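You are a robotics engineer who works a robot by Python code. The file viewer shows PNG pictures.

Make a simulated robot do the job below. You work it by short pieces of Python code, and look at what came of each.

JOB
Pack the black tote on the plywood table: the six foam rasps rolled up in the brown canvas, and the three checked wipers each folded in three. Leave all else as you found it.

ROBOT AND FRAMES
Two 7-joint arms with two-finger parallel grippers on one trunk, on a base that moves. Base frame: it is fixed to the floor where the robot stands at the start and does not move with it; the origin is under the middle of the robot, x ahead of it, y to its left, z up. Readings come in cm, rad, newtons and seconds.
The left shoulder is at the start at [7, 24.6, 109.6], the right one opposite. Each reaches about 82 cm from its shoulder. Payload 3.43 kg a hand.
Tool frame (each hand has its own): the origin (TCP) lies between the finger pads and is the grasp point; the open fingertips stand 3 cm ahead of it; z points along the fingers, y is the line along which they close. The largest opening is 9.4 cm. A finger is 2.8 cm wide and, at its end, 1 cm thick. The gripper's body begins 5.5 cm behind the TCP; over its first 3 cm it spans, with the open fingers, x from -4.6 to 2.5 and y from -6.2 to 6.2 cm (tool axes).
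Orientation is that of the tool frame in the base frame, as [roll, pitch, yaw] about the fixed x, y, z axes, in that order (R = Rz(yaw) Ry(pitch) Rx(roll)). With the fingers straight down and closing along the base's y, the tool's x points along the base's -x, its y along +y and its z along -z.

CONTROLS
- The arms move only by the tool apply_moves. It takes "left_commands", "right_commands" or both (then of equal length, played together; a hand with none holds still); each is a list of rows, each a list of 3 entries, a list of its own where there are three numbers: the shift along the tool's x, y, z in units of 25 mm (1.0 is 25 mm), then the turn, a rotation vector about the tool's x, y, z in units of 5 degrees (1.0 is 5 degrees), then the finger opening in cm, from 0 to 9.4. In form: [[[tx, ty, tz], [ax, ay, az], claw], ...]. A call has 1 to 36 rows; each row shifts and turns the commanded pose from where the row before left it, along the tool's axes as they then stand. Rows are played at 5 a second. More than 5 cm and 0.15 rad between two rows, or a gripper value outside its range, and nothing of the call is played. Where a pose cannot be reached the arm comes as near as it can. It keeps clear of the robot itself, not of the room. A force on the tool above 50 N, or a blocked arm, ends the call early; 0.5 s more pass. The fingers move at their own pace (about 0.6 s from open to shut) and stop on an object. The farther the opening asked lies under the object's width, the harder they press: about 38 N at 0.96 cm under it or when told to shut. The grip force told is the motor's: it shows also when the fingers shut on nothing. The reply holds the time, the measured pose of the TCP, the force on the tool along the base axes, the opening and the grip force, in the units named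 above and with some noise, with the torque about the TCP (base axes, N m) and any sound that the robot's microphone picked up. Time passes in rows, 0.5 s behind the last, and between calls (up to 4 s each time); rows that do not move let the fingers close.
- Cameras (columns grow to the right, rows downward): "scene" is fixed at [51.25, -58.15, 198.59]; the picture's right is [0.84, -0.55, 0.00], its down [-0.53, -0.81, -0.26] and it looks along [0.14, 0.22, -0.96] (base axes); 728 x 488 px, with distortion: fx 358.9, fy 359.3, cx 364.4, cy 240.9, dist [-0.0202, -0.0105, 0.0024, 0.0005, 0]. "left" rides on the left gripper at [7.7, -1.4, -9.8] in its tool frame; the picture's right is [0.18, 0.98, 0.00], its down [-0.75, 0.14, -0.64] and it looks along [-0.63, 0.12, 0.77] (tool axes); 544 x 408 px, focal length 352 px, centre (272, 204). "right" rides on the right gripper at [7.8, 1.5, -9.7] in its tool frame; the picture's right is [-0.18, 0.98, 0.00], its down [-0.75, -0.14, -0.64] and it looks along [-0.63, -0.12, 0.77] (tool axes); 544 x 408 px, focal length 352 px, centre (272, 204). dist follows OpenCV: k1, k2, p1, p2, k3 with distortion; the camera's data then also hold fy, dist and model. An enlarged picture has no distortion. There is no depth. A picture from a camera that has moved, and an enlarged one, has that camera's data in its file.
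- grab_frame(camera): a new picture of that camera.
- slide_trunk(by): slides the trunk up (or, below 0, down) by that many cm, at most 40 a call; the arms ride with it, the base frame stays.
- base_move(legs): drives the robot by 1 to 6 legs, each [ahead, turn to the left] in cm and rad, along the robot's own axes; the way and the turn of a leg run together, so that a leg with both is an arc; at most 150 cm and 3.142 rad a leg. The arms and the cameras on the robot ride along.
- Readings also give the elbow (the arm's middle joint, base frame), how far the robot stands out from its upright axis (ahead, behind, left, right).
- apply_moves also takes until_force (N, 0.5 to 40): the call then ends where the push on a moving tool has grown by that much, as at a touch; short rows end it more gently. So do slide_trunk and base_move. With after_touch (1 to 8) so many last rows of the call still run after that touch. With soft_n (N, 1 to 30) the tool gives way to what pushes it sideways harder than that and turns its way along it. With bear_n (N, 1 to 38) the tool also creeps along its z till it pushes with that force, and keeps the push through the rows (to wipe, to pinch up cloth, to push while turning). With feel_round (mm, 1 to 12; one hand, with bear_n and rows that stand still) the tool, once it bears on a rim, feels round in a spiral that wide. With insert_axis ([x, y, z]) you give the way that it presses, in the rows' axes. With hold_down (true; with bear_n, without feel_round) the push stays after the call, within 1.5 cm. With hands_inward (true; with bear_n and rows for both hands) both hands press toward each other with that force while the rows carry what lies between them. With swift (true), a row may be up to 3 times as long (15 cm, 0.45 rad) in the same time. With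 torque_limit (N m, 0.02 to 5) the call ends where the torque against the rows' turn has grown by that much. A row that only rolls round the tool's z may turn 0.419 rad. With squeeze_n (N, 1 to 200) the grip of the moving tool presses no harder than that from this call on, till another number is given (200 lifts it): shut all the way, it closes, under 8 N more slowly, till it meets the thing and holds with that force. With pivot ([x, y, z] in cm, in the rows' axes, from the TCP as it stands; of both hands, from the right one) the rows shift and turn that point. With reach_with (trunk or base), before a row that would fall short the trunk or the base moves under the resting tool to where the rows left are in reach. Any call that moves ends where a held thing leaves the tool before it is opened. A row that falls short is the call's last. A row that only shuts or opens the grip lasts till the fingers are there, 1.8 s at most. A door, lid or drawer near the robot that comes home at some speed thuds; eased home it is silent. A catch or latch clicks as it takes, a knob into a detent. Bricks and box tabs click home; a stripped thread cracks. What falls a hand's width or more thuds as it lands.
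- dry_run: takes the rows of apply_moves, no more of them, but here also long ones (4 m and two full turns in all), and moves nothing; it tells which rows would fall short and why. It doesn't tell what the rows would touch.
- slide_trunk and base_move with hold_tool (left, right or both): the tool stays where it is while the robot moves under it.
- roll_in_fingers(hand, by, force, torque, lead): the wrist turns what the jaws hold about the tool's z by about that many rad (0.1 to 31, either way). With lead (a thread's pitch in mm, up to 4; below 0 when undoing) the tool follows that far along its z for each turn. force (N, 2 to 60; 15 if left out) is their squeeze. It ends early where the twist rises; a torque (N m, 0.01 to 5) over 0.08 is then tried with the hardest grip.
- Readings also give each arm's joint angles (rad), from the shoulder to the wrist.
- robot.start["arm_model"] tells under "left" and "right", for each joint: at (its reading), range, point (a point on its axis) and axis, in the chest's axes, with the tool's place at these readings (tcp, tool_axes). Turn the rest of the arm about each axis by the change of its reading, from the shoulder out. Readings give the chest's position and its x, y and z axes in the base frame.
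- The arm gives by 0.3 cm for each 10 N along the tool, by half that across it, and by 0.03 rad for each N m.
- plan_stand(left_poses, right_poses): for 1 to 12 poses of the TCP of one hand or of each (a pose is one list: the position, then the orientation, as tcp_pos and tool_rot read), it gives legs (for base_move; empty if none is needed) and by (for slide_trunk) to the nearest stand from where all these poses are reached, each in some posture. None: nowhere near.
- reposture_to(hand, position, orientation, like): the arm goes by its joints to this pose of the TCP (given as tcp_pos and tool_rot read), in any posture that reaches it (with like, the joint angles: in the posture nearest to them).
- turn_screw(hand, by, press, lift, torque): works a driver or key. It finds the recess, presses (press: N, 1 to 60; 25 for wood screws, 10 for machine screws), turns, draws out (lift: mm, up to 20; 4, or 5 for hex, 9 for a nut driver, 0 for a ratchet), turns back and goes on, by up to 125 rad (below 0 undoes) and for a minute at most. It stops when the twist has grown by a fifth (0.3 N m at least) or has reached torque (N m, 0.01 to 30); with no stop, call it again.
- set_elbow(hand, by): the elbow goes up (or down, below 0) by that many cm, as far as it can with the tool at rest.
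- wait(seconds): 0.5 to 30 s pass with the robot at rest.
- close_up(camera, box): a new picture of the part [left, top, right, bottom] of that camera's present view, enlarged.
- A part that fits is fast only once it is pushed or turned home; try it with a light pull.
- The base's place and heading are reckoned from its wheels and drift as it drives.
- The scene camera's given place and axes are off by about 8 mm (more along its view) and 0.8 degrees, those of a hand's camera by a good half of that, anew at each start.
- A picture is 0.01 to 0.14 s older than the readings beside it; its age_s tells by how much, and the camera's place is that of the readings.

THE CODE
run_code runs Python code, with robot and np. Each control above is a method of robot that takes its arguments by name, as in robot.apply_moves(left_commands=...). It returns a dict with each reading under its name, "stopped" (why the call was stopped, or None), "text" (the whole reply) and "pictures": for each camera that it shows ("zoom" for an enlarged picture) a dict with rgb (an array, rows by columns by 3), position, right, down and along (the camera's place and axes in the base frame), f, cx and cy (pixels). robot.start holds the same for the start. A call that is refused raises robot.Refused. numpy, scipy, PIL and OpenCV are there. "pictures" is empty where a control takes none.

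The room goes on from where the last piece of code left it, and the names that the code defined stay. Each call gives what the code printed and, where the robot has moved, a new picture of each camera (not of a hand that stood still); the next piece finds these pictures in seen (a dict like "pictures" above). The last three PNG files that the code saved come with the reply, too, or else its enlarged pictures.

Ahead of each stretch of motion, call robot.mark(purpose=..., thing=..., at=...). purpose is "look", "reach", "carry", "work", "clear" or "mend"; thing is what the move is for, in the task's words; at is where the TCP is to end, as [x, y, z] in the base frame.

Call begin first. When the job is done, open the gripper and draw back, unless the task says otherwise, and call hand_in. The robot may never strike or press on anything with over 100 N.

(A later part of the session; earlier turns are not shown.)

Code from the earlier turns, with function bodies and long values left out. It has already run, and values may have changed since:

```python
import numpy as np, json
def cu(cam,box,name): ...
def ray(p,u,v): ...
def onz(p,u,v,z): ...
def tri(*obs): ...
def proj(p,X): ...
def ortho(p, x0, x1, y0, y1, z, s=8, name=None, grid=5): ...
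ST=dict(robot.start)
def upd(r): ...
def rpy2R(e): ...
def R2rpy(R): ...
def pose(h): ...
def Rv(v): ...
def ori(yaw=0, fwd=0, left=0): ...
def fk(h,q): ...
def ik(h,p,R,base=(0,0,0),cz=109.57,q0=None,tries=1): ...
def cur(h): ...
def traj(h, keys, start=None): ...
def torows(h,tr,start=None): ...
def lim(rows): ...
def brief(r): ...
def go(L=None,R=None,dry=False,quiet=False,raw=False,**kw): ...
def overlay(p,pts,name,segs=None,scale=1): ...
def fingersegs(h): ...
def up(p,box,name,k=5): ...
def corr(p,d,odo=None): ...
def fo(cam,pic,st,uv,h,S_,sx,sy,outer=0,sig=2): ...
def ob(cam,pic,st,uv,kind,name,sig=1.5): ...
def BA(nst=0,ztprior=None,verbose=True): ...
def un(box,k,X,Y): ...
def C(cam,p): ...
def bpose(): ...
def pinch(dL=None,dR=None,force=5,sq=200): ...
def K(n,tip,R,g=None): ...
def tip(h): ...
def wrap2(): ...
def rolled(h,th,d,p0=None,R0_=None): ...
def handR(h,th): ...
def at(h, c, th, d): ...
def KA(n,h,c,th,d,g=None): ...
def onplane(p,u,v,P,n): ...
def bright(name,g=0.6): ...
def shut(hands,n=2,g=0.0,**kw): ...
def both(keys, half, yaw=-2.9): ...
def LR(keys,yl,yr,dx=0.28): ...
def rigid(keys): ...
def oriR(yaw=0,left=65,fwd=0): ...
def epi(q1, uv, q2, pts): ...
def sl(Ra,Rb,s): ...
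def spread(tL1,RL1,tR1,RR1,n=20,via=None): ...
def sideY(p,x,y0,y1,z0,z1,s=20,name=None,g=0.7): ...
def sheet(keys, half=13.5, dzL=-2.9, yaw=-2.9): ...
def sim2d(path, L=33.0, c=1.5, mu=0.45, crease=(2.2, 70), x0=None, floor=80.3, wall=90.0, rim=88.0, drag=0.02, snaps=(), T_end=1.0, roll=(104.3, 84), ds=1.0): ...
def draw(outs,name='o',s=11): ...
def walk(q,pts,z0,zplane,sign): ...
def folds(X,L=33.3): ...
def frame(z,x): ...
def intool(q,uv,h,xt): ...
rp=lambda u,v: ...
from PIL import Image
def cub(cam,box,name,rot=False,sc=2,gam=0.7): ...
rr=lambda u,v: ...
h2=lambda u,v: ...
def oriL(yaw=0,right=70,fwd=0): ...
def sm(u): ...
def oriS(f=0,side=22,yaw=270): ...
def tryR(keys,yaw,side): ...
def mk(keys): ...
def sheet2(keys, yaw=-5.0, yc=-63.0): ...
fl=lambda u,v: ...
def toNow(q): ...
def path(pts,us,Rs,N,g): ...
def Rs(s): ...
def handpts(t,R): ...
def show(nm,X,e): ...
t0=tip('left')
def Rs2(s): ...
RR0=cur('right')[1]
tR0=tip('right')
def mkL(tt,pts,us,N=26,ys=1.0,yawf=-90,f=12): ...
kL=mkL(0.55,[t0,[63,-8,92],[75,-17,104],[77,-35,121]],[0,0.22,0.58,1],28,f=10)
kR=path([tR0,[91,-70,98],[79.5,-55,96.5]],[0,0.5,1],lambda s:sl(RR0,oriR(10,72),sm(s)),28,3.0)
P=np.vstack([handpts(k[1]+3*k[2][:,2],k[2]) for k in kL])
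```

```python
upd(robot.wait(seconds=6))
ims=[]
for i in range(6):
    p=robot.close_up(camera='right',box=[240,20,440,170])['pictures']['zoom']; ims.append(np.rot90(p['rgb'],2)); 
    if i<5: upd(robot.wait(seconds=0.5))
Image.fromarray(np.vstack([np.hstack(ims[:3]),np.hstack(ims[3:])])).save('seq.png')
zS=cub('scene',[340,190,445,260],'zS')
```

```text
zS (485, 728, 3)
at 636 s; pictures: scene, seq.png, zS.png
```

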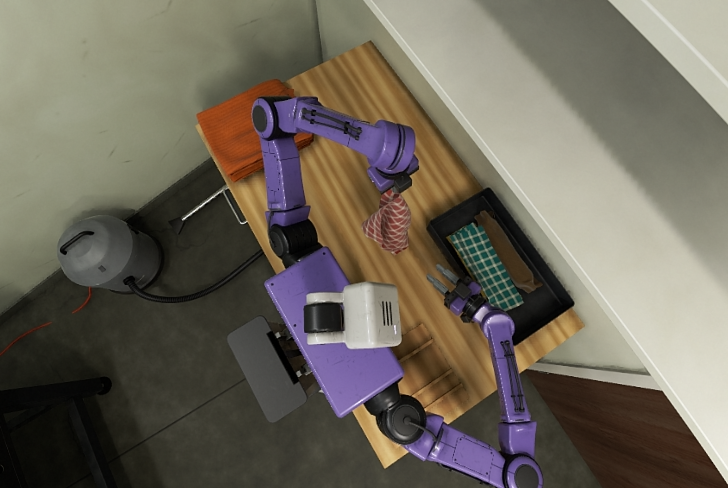

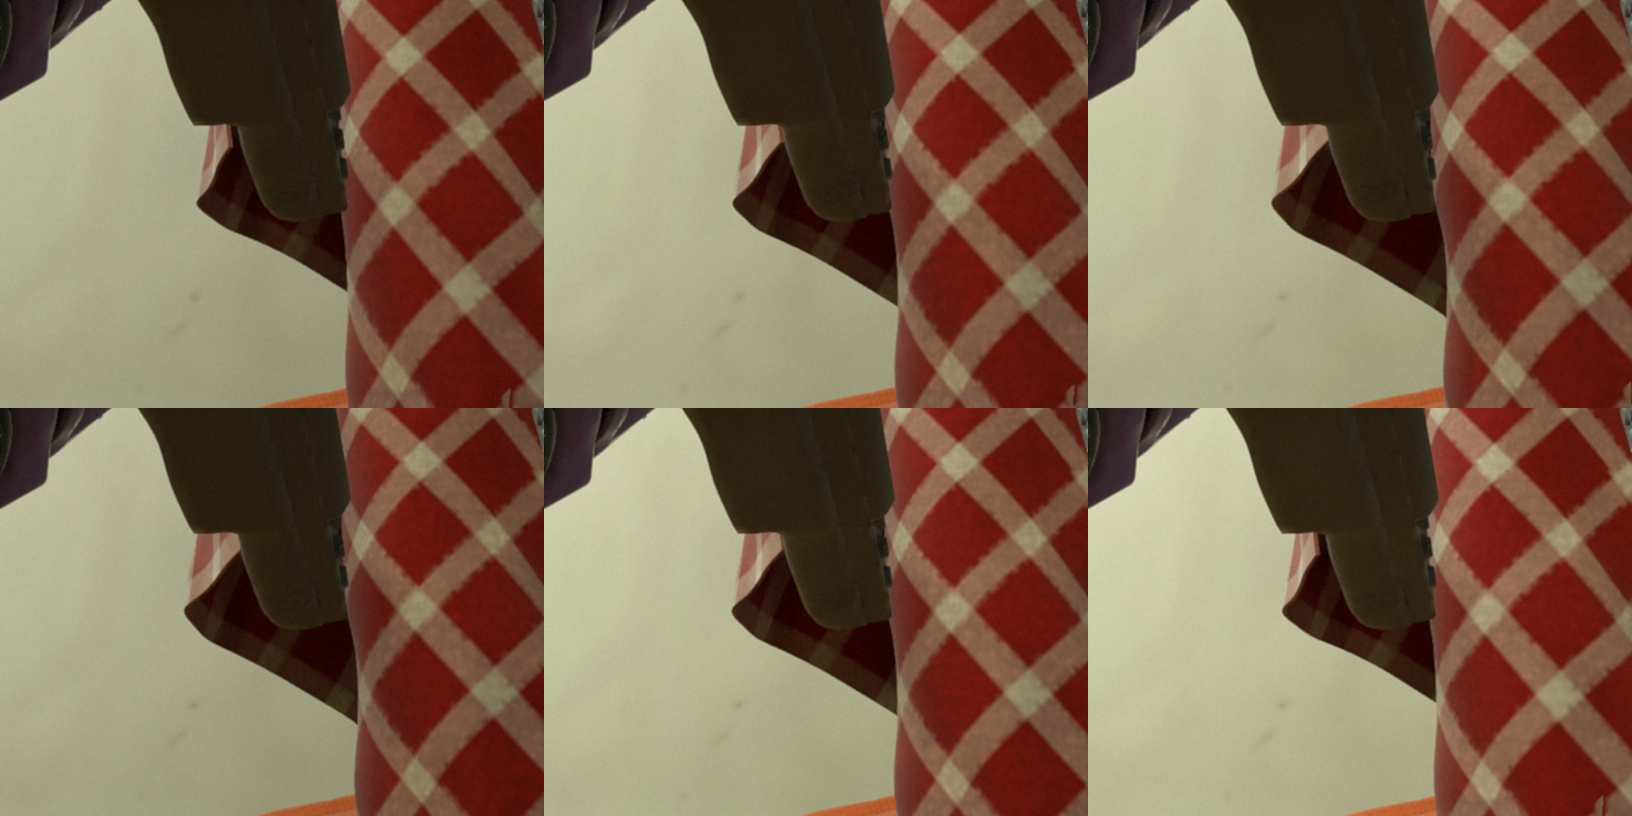

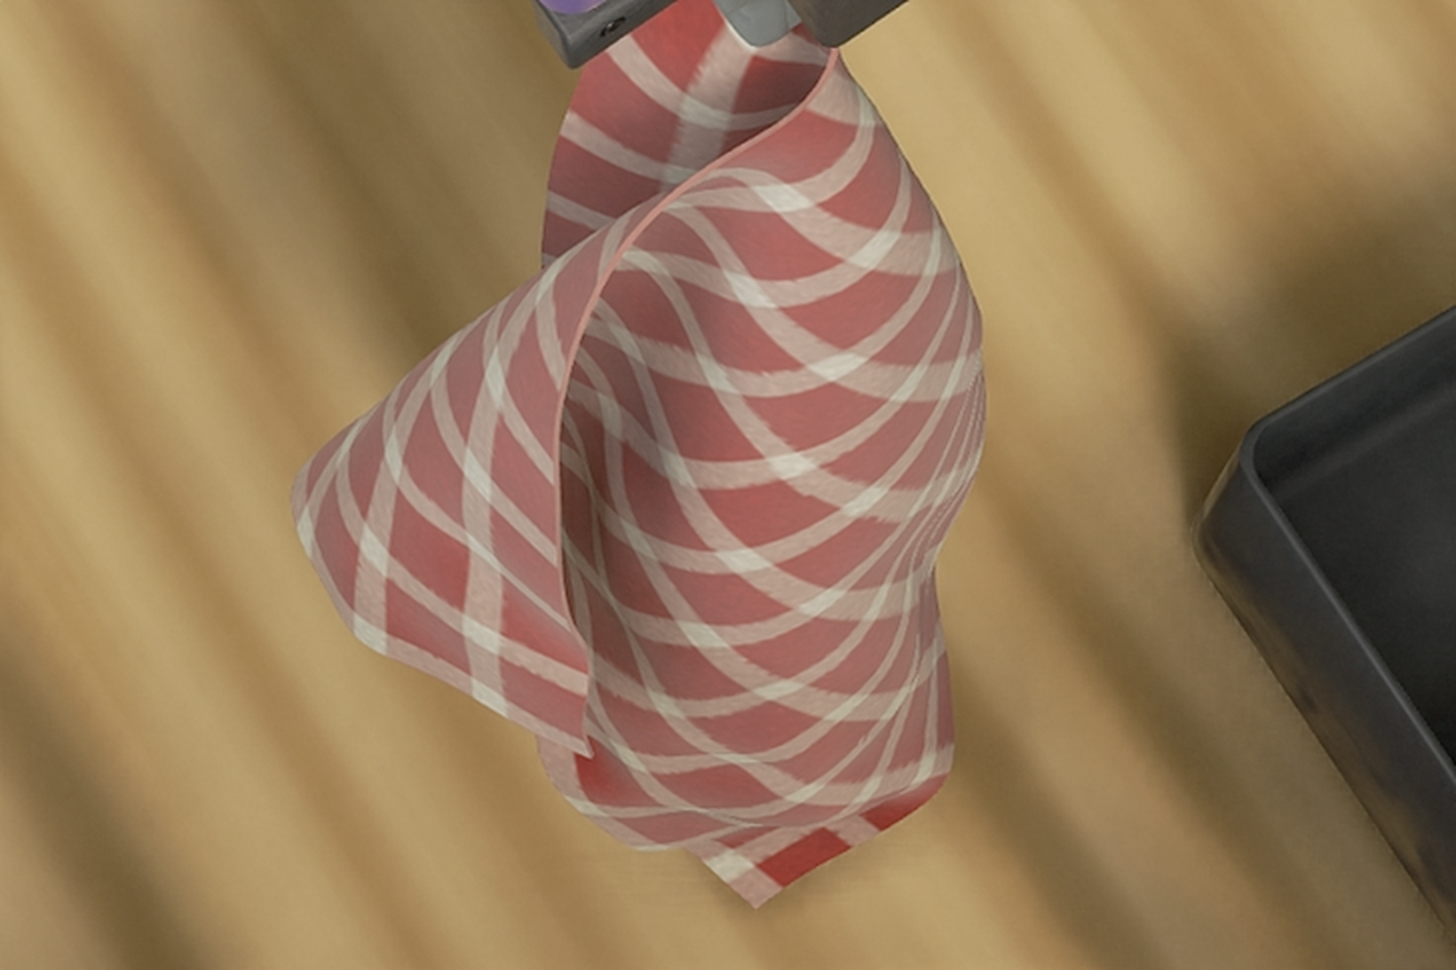

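```python
qS=C('scene',zS); qR=C('right',p); r1=lambda u,v:(543-u,407-v)
print(tip('left'))
print('A',tri((qS,*h2(590,757)),(qR,*r1(233,140))))
print('curl',tri((qS,*h2(365,645)),(qR,*r1(195,203))))
for uv in [(590,757),(490,700),(365,645),(587,685),(565,570)]:
    print(uv,[ (onz(qS,*h2(*uv),z).round(1).tolist(), np.round(r1(*proj(qR,onz(qS,*h2(*uv),z)))).tolist()) for z in(95,97,99)])
for a,b in [((735,555),(400,205)),((783,700),(470,290)),((783,700),(400,205)),((703,640),(400,205)),((815,600),(470,290))]:
    print(a,b,tri((qS,*h2(*a)),(qR,*r1(*b))))
print(onz(qS,*h2(757,907),80.5))
```

```text
[ 76.94 -35.19 120.9 ]
A (array([ 71.55, -41.27,  99.11]), [0.07, 0.07])
curl (array([ 68.87, -36.65,  98.25]), [0.23, 0.23])
(590, 757) [([72.3, -40.6, 95.0], [278.0, 287.0]), ([71.9, -40.9, 97.0], [254.0, 215.0]), ([71.5, -41.3, 99.0], [229.0, 145.0])]
(490, 700) [([71.2, -38.3, 95.0], [265.0, 292.0]), ([70.8, -38.7, 97.0], [243.0, 225.0]), ([70.5, -39.1, 99.0], [220.0, 160.0])]
(365, 645) [([69.7, -35.8, 95.0], [242.0, 299.0]), ([69.3, -36.3, 97.0], [222.0, 237.0]), ([69.0, -36.7, 99.0], [202.0, 176.0])]
(587, 685) [([73.2, -39.2, 95.0], [320.0, 280.0]), ([72.7, -39.6, 97.0], [295.0, 212.0]), ([72.3, -40.0, 99.0], [270.0, 145.0])]
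(565, 570) [([74.2, -36.8, 95.0], [372.0, 273.0]), ([73.8, -37.2, 97.0], [347.0, 210.0]), ([73.3, -37.7, 99.0], [323.0, 148.0])]
(735, 555) (400, 205) (array([ 76.39, -39.03,  96.83]), [0.63, 0.63])
(783, 700) (470, 290) (array([ 77.24, -41.54,  93.87]), [0.46, 0.46])
(783, 700) (400, 205) (array([ 76.22, -42.02,  96.38]), [0.05, 0.05])
(703, 640) (400, 205) (array([ 75.7 , -39.99,  96.52]), [0.23, 0.23])
(815, 600) (470, 290) (array([ 78.06, -40.26,  94.13]), [0.52, 0.52])
[ 76.5  -43.29  80.5 ]
at 636 s; pictures: none, as the robot has not moved
```

```python
A0=np.array([71.6,-41.2,98.7-3]); az=np.radians(106); pt=np.radians(13)
vz=np.array([np.cos(az)*np.cos(pt),np.sin(az)*np.cos(pt),-np.sin(pt)]); RA=frame(vz,[-0.03,-0.26,-0.96])
pre=A0-1.4*RA[:,0]-5.5*RA[:,2]; print(pre)
pl,Rl=cur('left'); tl=pl+3*Rl[:,2]
kL=[K(6,tl-[0,0,3],Rl,0)]
kR=[K(4,[75.2,-52.5,97.6],sl(cur('right')[1],RA,0.6),2.6),K(5,pre,RA,2.6)]
robot.mark(purpose='reach',thing='red checked wiper, its second corner',at=[float(x) for x in (pre+4*RA[:,2]).round(1)])
r=go(L=kL,R=kR)
upd(robot.wait(seconds=1.5))
zS=cub('scene',[340,195,430,255],'zS')
zR=cub('right',[150,0,410,195],'zR',rot=True,gam=0.6)
zL=cub('left',[100,0,340,180],'zL')
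```

```text
[ 73.13 -46.01  98.29]
t 637.8 stopped: None
  left [76.43, -35.16, 120.85] [2.969, -0.005, 1.571] F [-0.2, -0.5, 0.9] w 0.18 38.1 q [2.506, 0.983, 1.559, 2.051, 0.072, -2.463, 0.592]
  right [73.62, -48.78, 99.11] [2.754, 1.325, -1.69] F [0.8, 3.7, 1.1] w 2.59 0.2 q [1.447, 0.852, 1.478, 2.267, -0.38, -0.536, -1.077]
  ["left joints allow a turn about the tool's z of: [4.014, -2.793]", "right joints allow a turn about the tool's z of: [5.236, -2.793]"]
zS (485, 728, 3)
zR (408, 544, 3)
zL (408, 544, 3)
at 639 s; pictures: scene, right, left, zS.png, zR.png, zL.png
```

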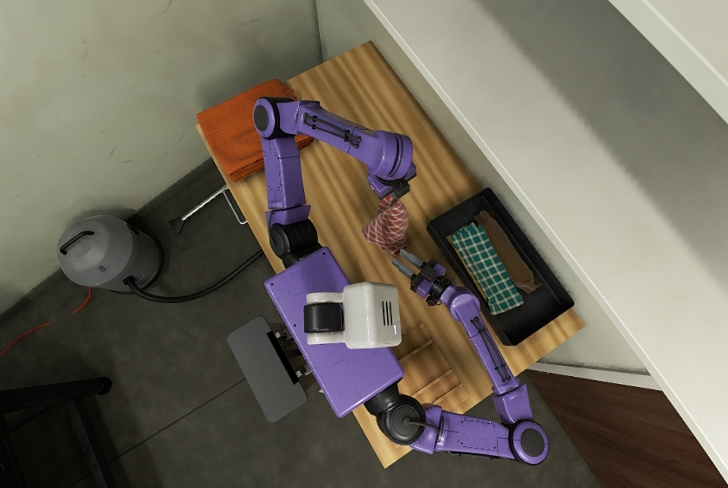

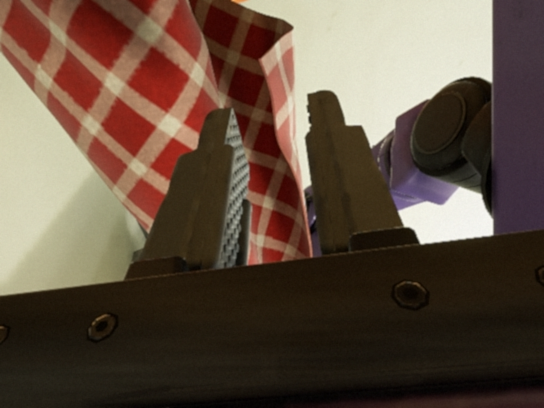

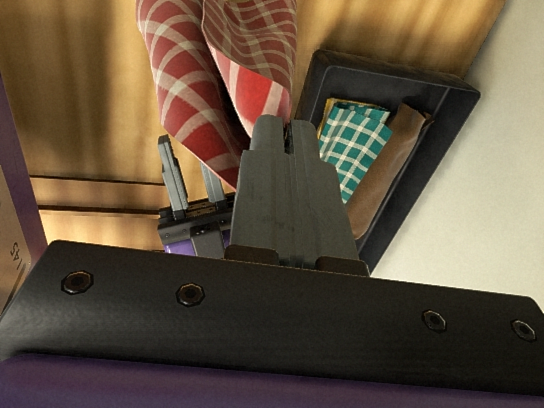

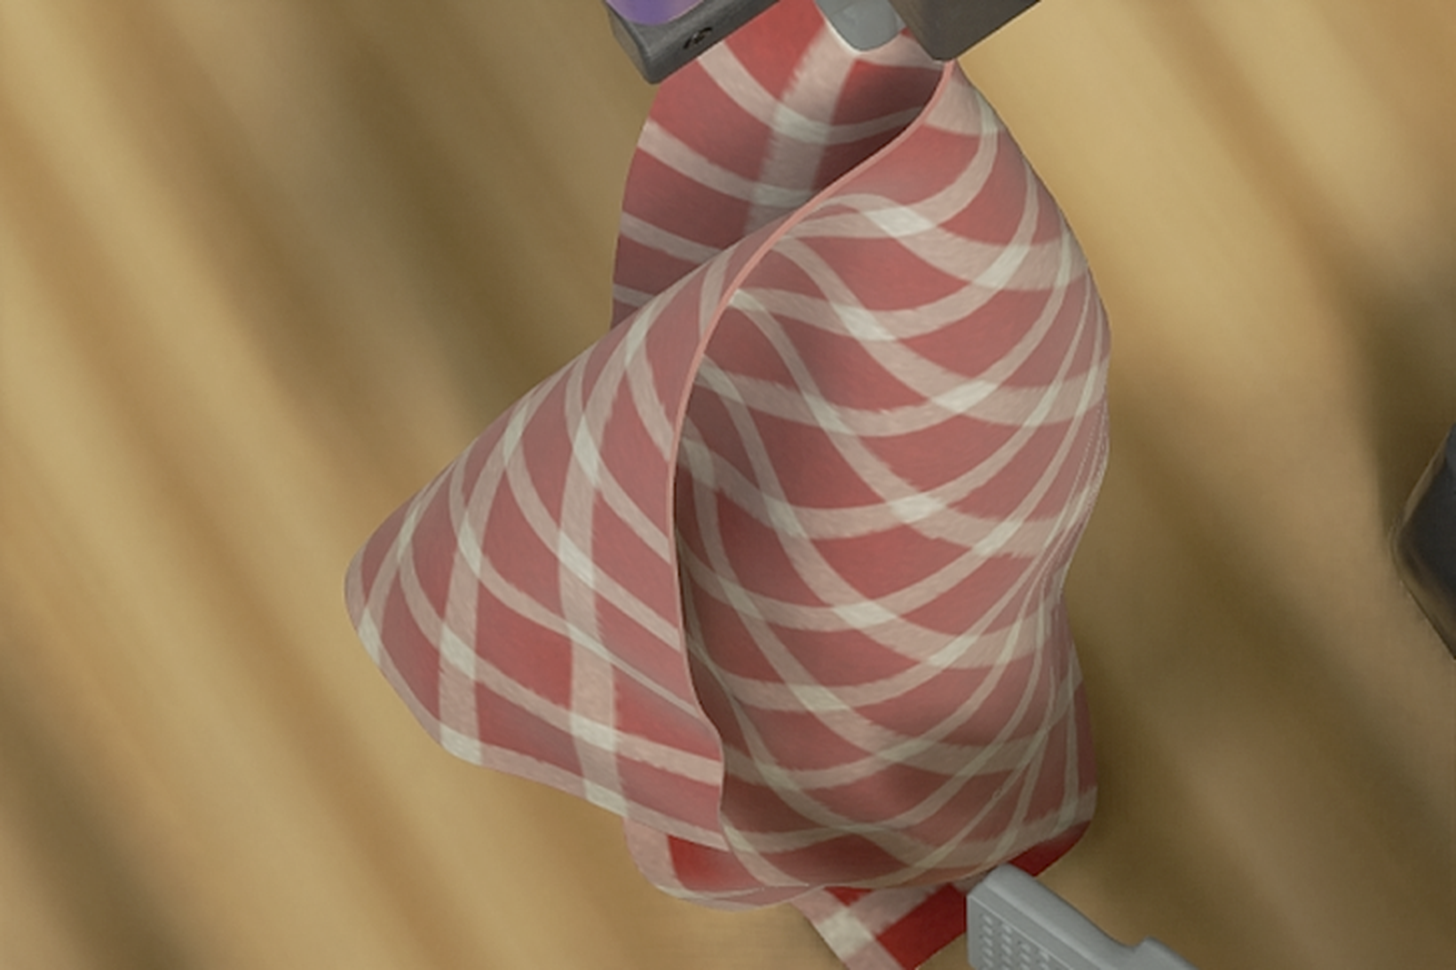

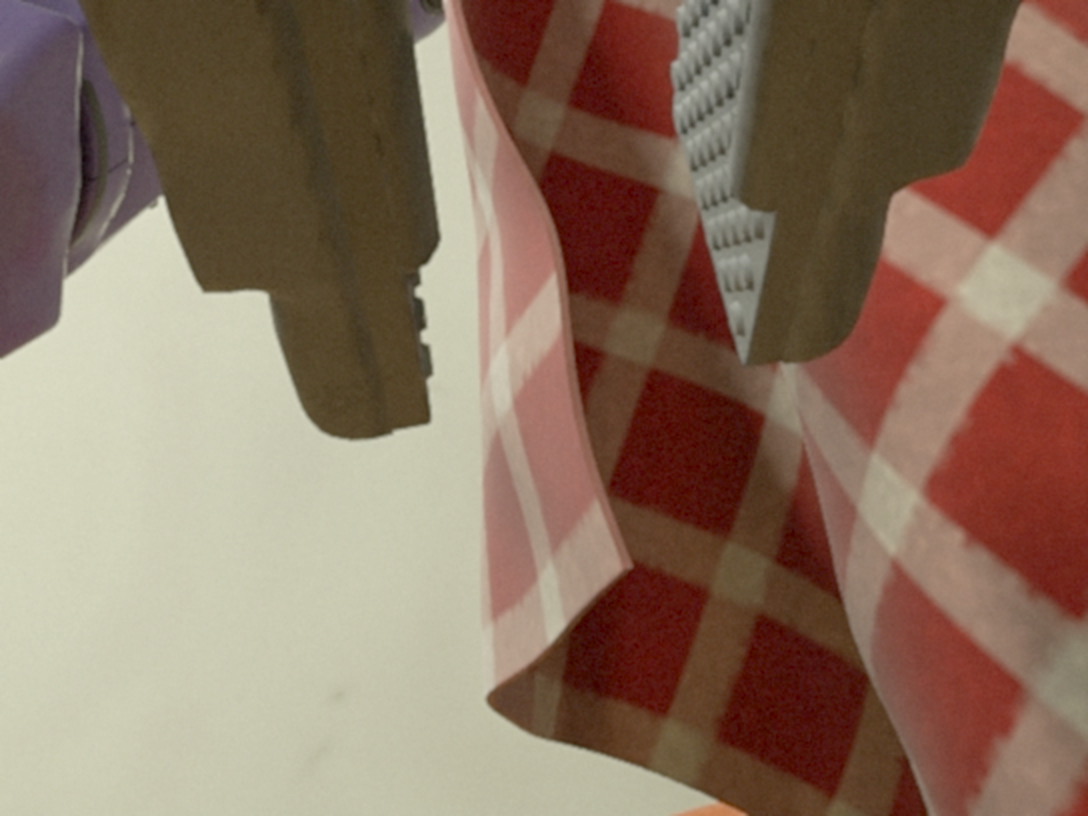

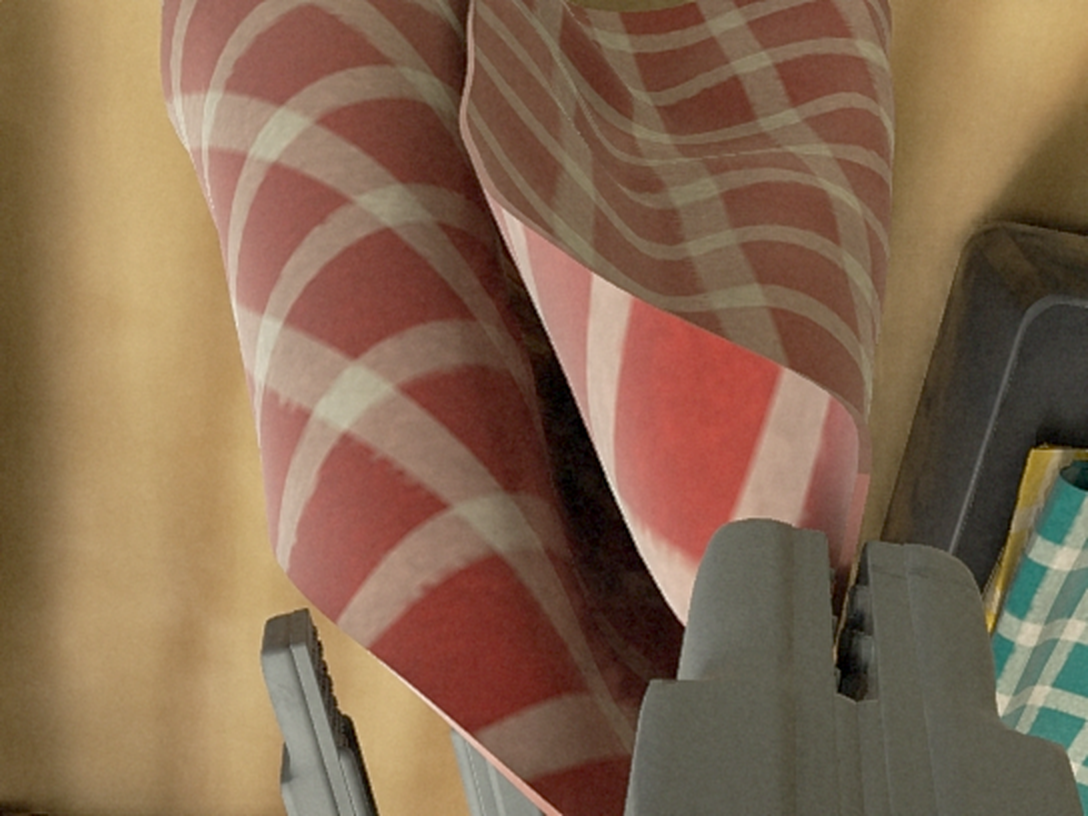

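```python
qS=C('scene',zS); qR=C('right',zR); p,R=pose('right'); t=tip('right')
for nm,a,b in [('A',(730,852),(632,568)),('e1',(722,770),(563,295)),('l1',(605,808),(555,640)),('c',(595,735),(500,385)),('l2',(462,760),(490,695))]:
    show(nm,*tri((qS,*h2(*a)),(qR,*rr(*b))))
for a,b in [((915,755),(890,505)),((830,700),(890,505)),((865,612),(1003,292)),((945,655),(1003,292)),((748,600),(785,400))]: show(str(a),*tri((qS,*h2(*a)),(qR,*rr(*b))))
zRb=cub('right',[150,0,410,195],'zRb',rot=True,gam=0.6)
```

```text
A [ 72.15 -41.92  95.85] [0.09 0.09] tool [ 1.55 -0.64  4.56]
e1 [ 72.15 -41.17  99.14] [0.14 0.14] tool [-1.82 -0.53  4.52]
l1 [ 70.74 -39.93  95.47] [0.14 0.14] tool [1.48 0.18 6.88]
c [ 70.72 -39.33  98.69] [0.15 0.15] tool [-1.79  0.34  6.73]
l2 [ 69.15 -37.67  95.12] [0.1 0.1] tool [1.31 1.1  9.51]
(915, 755) [ 75.52 -42.26  95.77] [0.58 0.58] tool [ 1.61 -3.81  3.36]
(830, 700) [ 75.18 -40.54  95.77] [0.22 0.22] tool [ 1.2  -3.92  5.06]
(865, 612) [ 76.82 -39.9   97.61] [0.36 0.36] tool [-0.79 -5.49  4.81]
(945, 655) [ 77.11 -41.29  97.52] [0.1 0.1] tool [-0.37 -5.43  3.45]
(748, 600) [ 74.46 -38.51  97.53] [0.35 0.35] tool [-0.98 -3.58  6.76]
zRb (408, 544, 3)
at 639 s; pictures: zRb.png
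```

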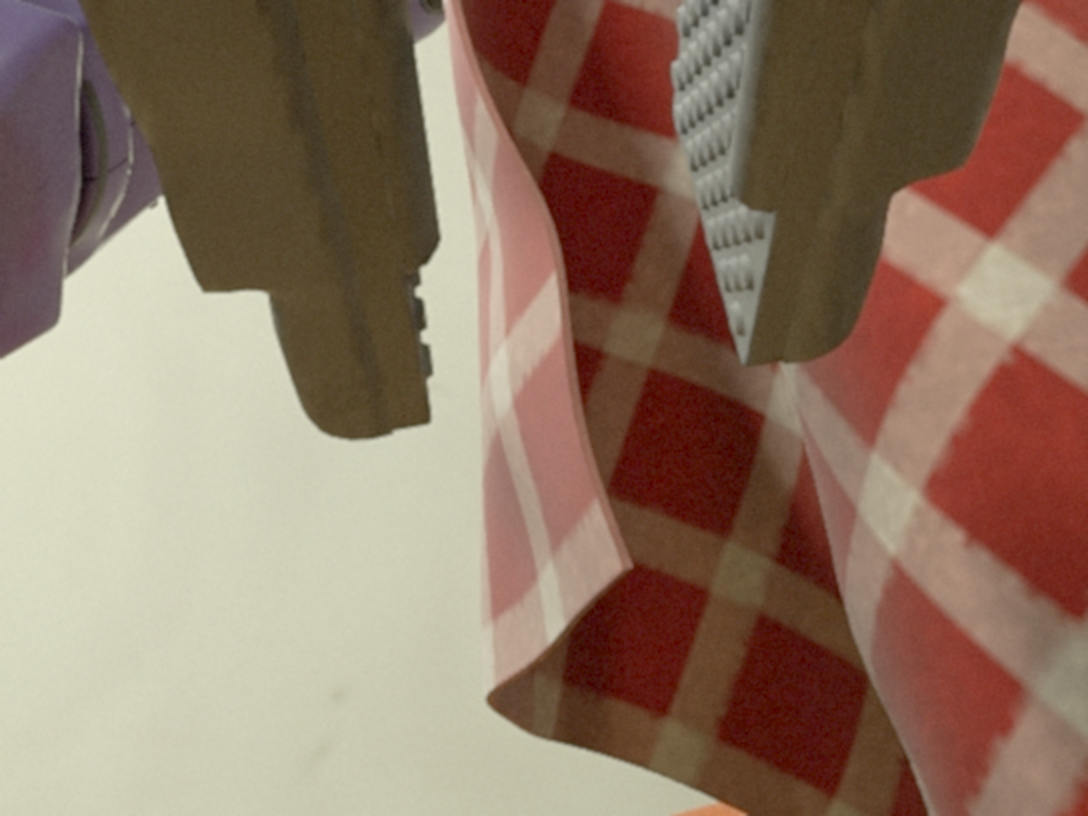

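```python
Rc=cur('right')[1]; tg=t+R@np.array([0.1,-0.28,5.95]); tg=tg+(cur('right')[0]-pose('right')[0])
r=go(R=[K(2,tg-3*Rc[:,2],Rc,2.2),K(3,tg,Rc,2.2)])
zS=cub('scene',[360,225,414,261],'zS')
zR=cub('right',[170,30,370,180],'zR',rot=True,gam=0.6)
```

```text
t 640.6 stopped: None
  left [76.43, -35.15, 120.85] [2.969, -0.005, 1.571] F [-0.2, -0.4, 0.7] w 0.18 37.7 q [2.506, 0.983, 1.559, 2.051, 0.072, -2.463, 0.592]
  right [72.31, -43.2, 97.63] [2.719, 1.328, -1.723] F [1.3, 3.0, 0.5] w 2.18 0.0 q [1.456, 0.641, 1.417, 2.201, -0.464, -0.356, -1.086]
  ["right joints allow a turn about the tool's z of: [5.411, -2.618]"]
zS (485, 728, 3)
zR (408, 544, 3)
at 641 s; pictures: scene, right, zS.png, zR.png
```

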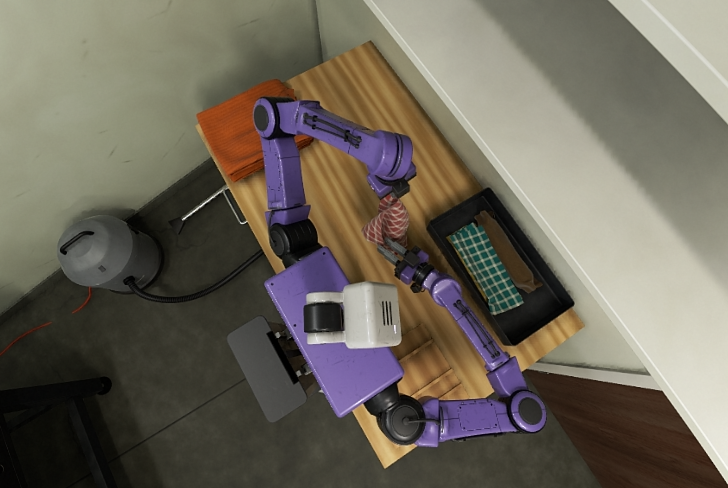

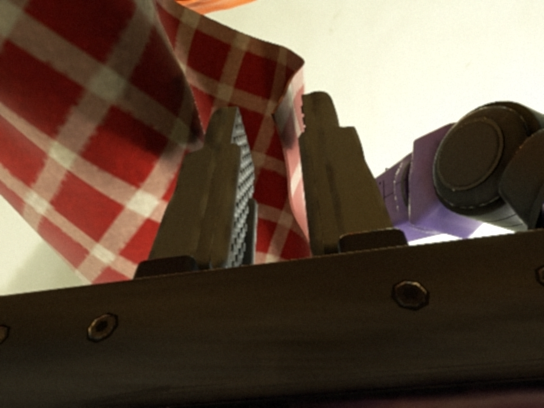

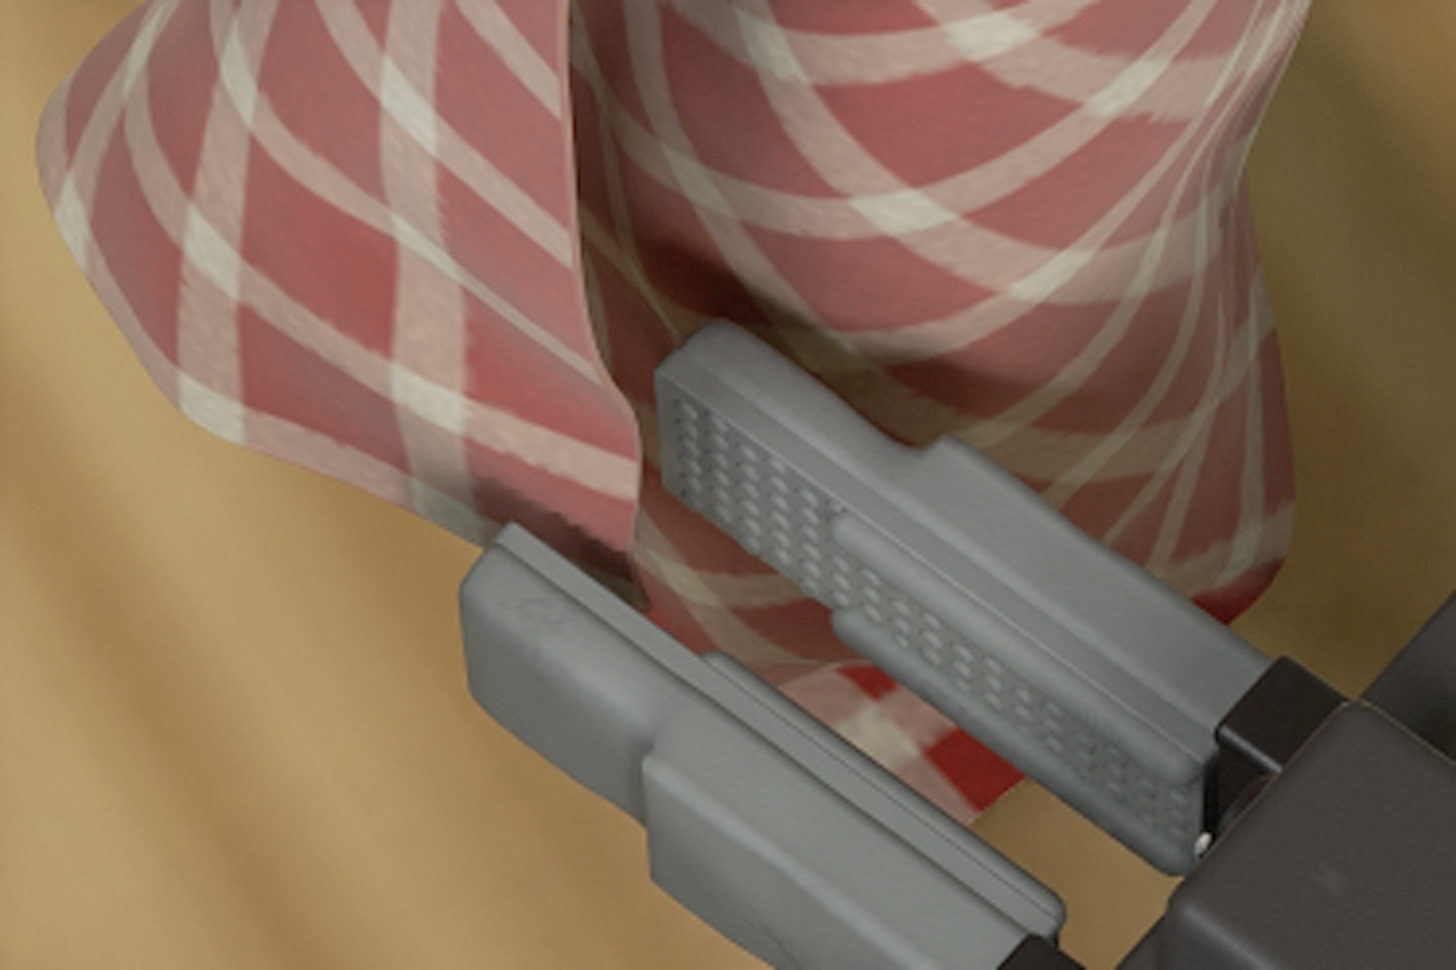

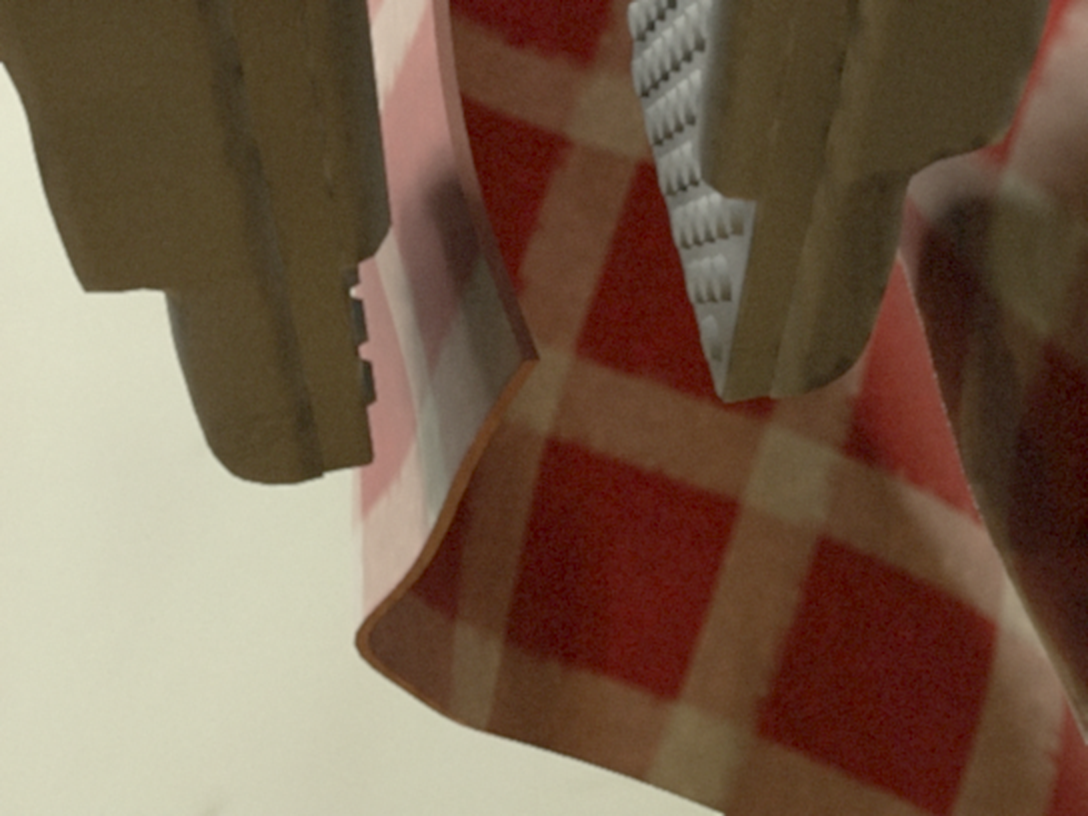

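```python
qS=C('scene',zS); qR=C('right',zR); p,R=pose('right'); t=tip('right')
X,e=tri((qS,*h2(650,612)),(qR,*rr(538,357))); show('A',X,e); dz=(R.T@(X-t))[2]
Rc=cur('right')[1]; tc=cur('right')[0]+3*Rc[:,2]
if dz>-1.15:
    go(R=[K(1,tc+(1.35+dz)*Rc[:,2],Rc,2.2),K(2,tc+(1.35+dz)*Rc[:,2],Rc,0)],quiet=True); print(ST['right_gripper_width'],ST['right_gripper_force'])
else: shut(['right'],n=2)
print(np.linalg.norm(tip('left')-tip('right')))
Qy=Rv([0,0,np.radians(-4)])
kL,kR=spread([84.0,-50,120.5],Qy@ori(-90,48),[82.3,-75.3,120.5],Qy@ori(90,48),n=22)
go(L=kL,R=kR,dry=True)
```

```text
A [ 71.85 -41.75  95.83] [0.12 0.12] tool [ 1.42 -0.11 -1.12]
0.18 37.8
22.20766731281477
{'left_commands': array([0.89, 0.04]), 'right_commands': array([2.48, 0.1 ])} 22 right hand would fall short: row 7, 8, 9, 10, 11 (row 7: joint 4 at its end (1 is at the shoulder); short by 1.2 cm and 0.052 rad; another posture of the arm reaches the last pose; with reach_with the robot looks for a place from which the rows are in reach)
at 642 s; pictures: scene, right
```

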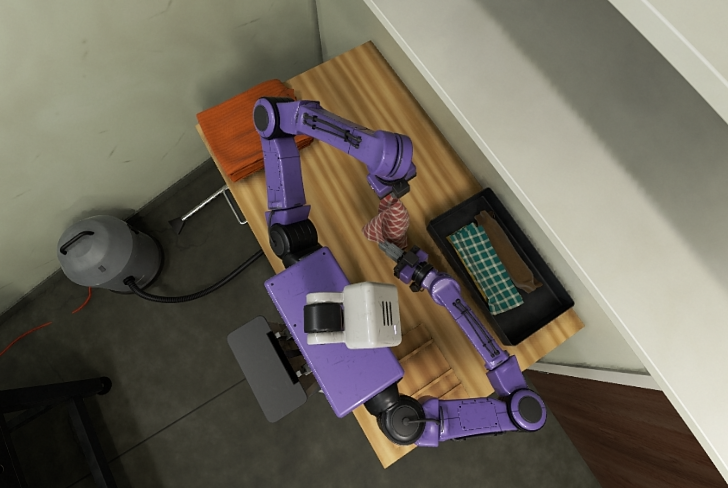

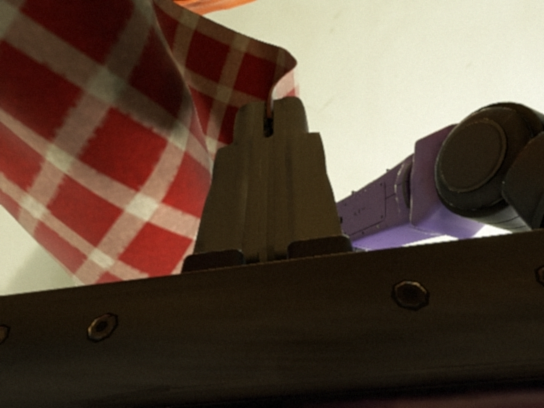

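```python
kL,kR=spread([84.0,-50.3,120.8],Qy@ori(-90,45),[82.6,-75.0,120.8],Qy@ori(90,45),n=22,via=[2.5,1.0,1.0])
tr=robot.dry_run(left_commands=torows('left',traj('left',kL)),right_commands=torows('right',traj('right',kR)))['text']; print(tr)
if 'every row' in tr:
    robot.mark(purpose='work',thing='red checked wiper, spread to fold',at=[81.9,-50.2,122.9])
    r=go(L=kL,R=kR)
    zS=cub('scene',[410,200,560,340],'zS')
    zL=cub('left',[0,0,400,300],'zL',gam=0.7)
    zR=cub('right',[144,0,544,300],'zR')
```

```text
every row is in reach
t 646.7 stopped: None
  left [81.79, -50.34, 122.76] [2.355, 0.0, 1.504] F [0.4, -1.1, 0.7] w 0.18 37.9 q [2.299, 0.555, 1.798, 2.059, -0.768, -2.159, 0.654]
  right [80.17, -74.89, 123.1] [-2.354, 0.0, -1.639] F [0.1, 1.2, -0.9] w 0.18 37.8 q [2.648, 1.107, 1.494, 2.271, -0.686, -2.033, 0.305]
  ["left joints allow a turn about the tool's z of: [4.014, -2.793]", "right joints allow a turn about the tool's z of: [2.793, -3.84]"]
zS (485, 728, 3)
zL (408, 544, 3)
zR (408, 544, 3)
at 648 s; pictures: scene, right, left, zS.png, zL.png, zR.png
```

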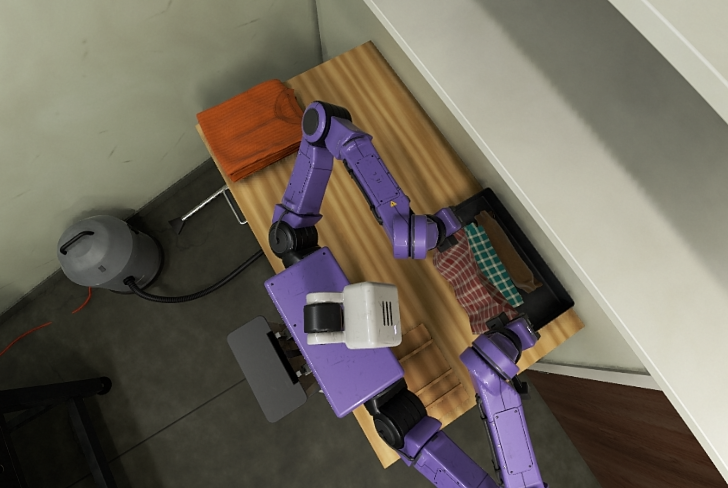

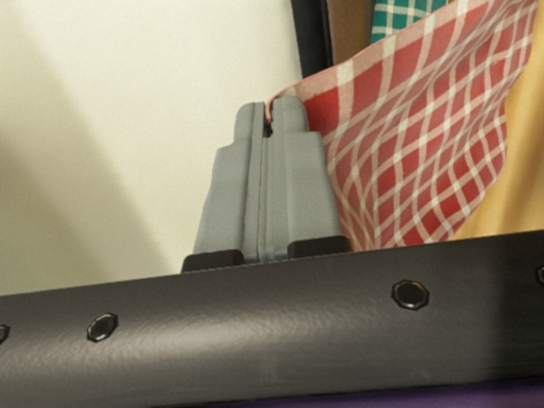

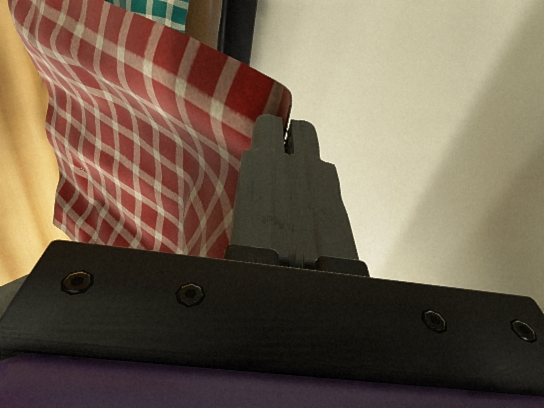

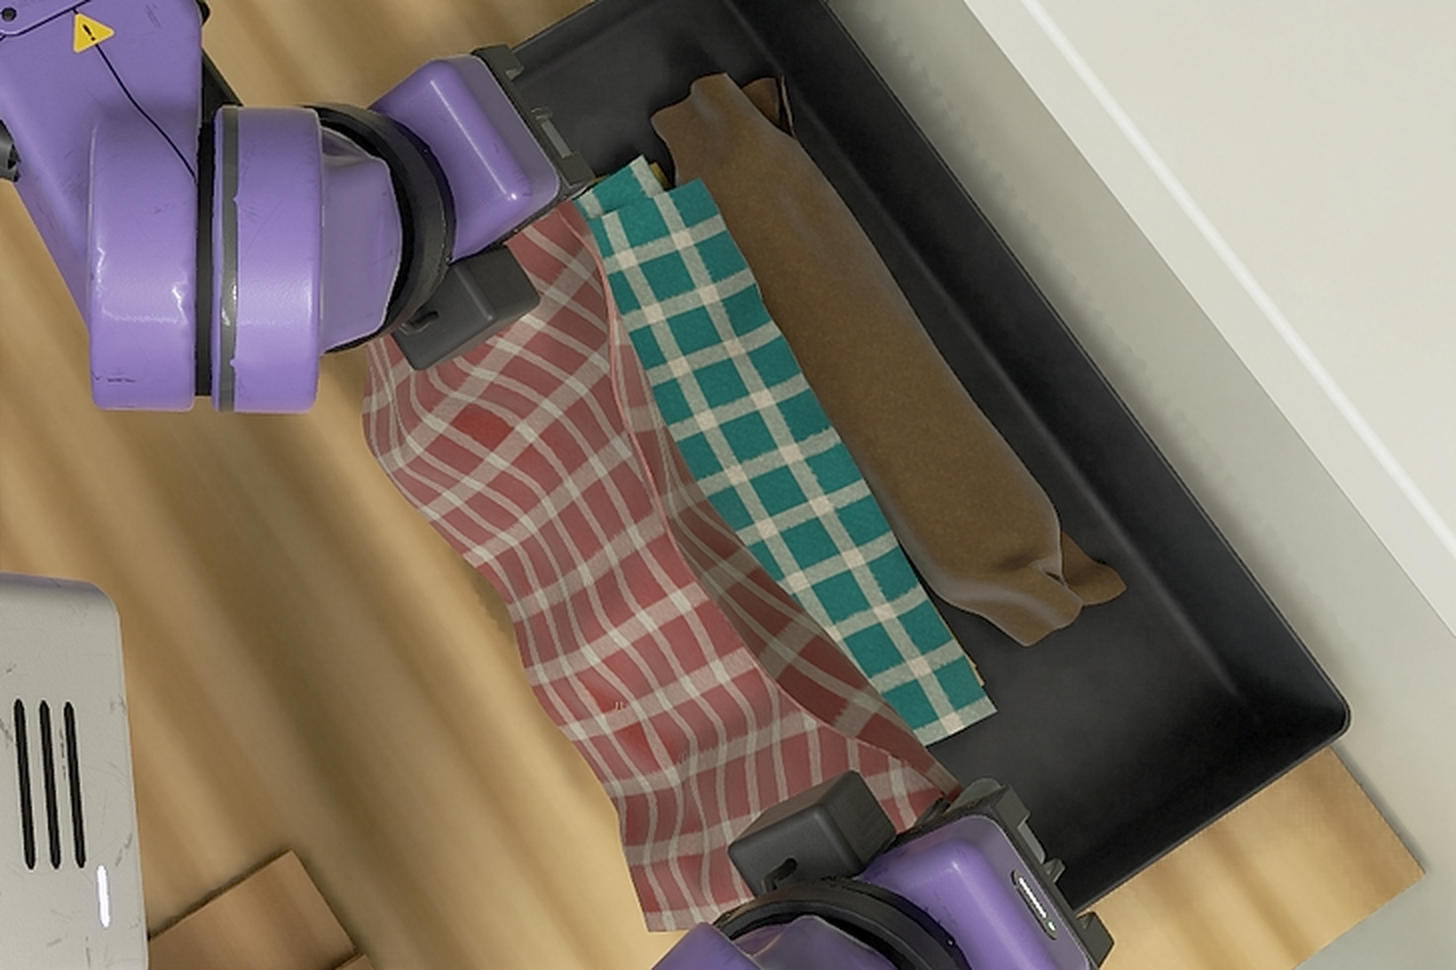

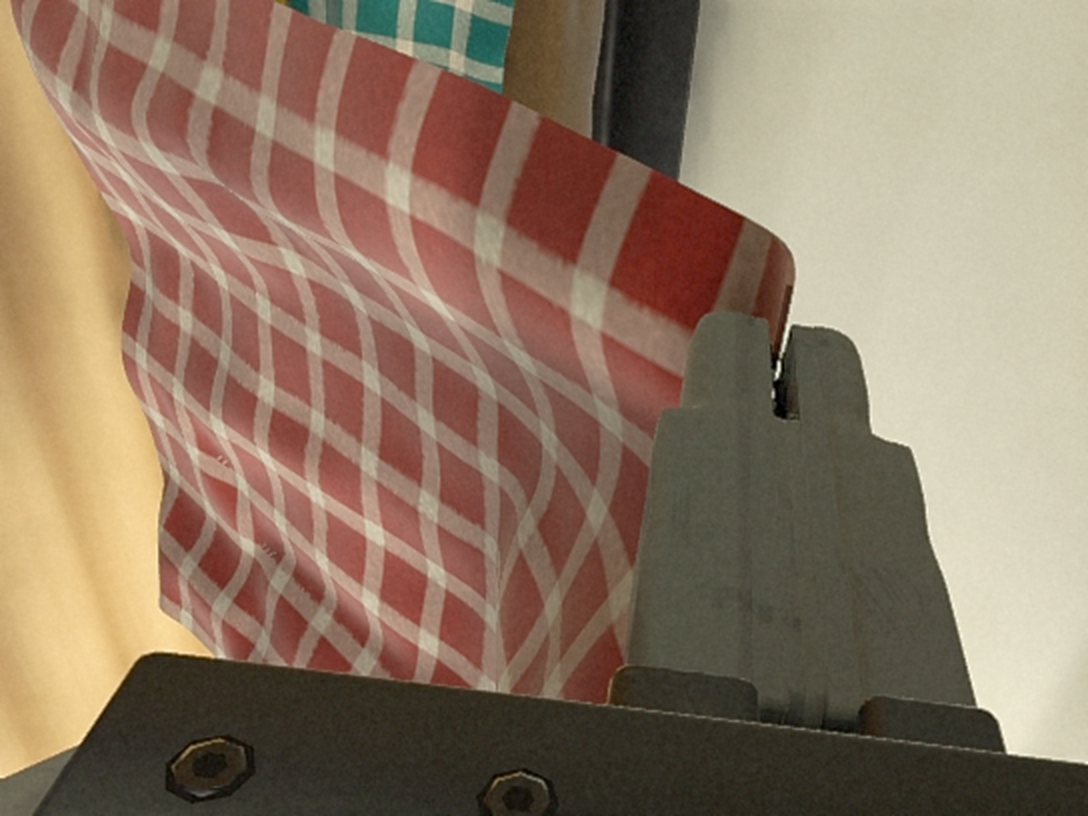

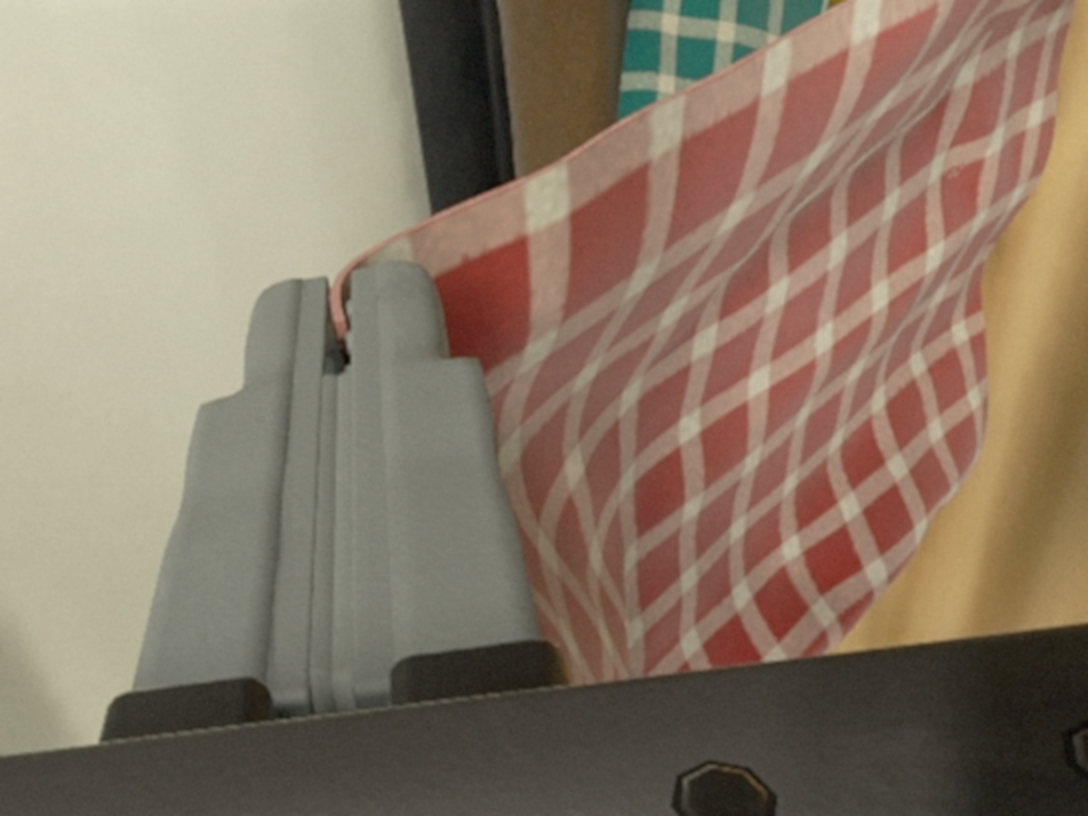

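```python
qS=C('scene',zS); qL=C('left',zL); qR=C('right',zR)
print(tip('left'),tip('right'))
print('P',tri((qS,*h2(647,930)),(qL,*h2(160,610))))
print('mark',tri((qS,*h2(619,705)),(qL,*h2(223,460)),(qR,*h2(955,172))), tri((qL,*h2(223,460)),(qR,*h2(955,172))))
zS2=cub('scene',[440,215,530,340],'zS2')
zS3=cub('scene',[465,275,520,340],'zS3')
zL2=cub('left',[0,0,200,150],'zL2',gam=0.7)
```

```text
[ 83.91 -50.48 120.64] [ 82.29 -75.03 120.98]
P (array([ 79.75, -76.42,  92.23]), [0.0, 0.0])
mark (array([ 83.49, -68.08,  94.68]), [0.28, 0.2, 0.1]) (array([ 83.38, -67.98,  94.64]), [0.07, 0.07])
zS2 (485, 728, 3)
zS3 (485, 728, 3)
zL2 (408, 544, 3)
at 648 s; pictures: zS2.png, zS3.png, zL2.png
```

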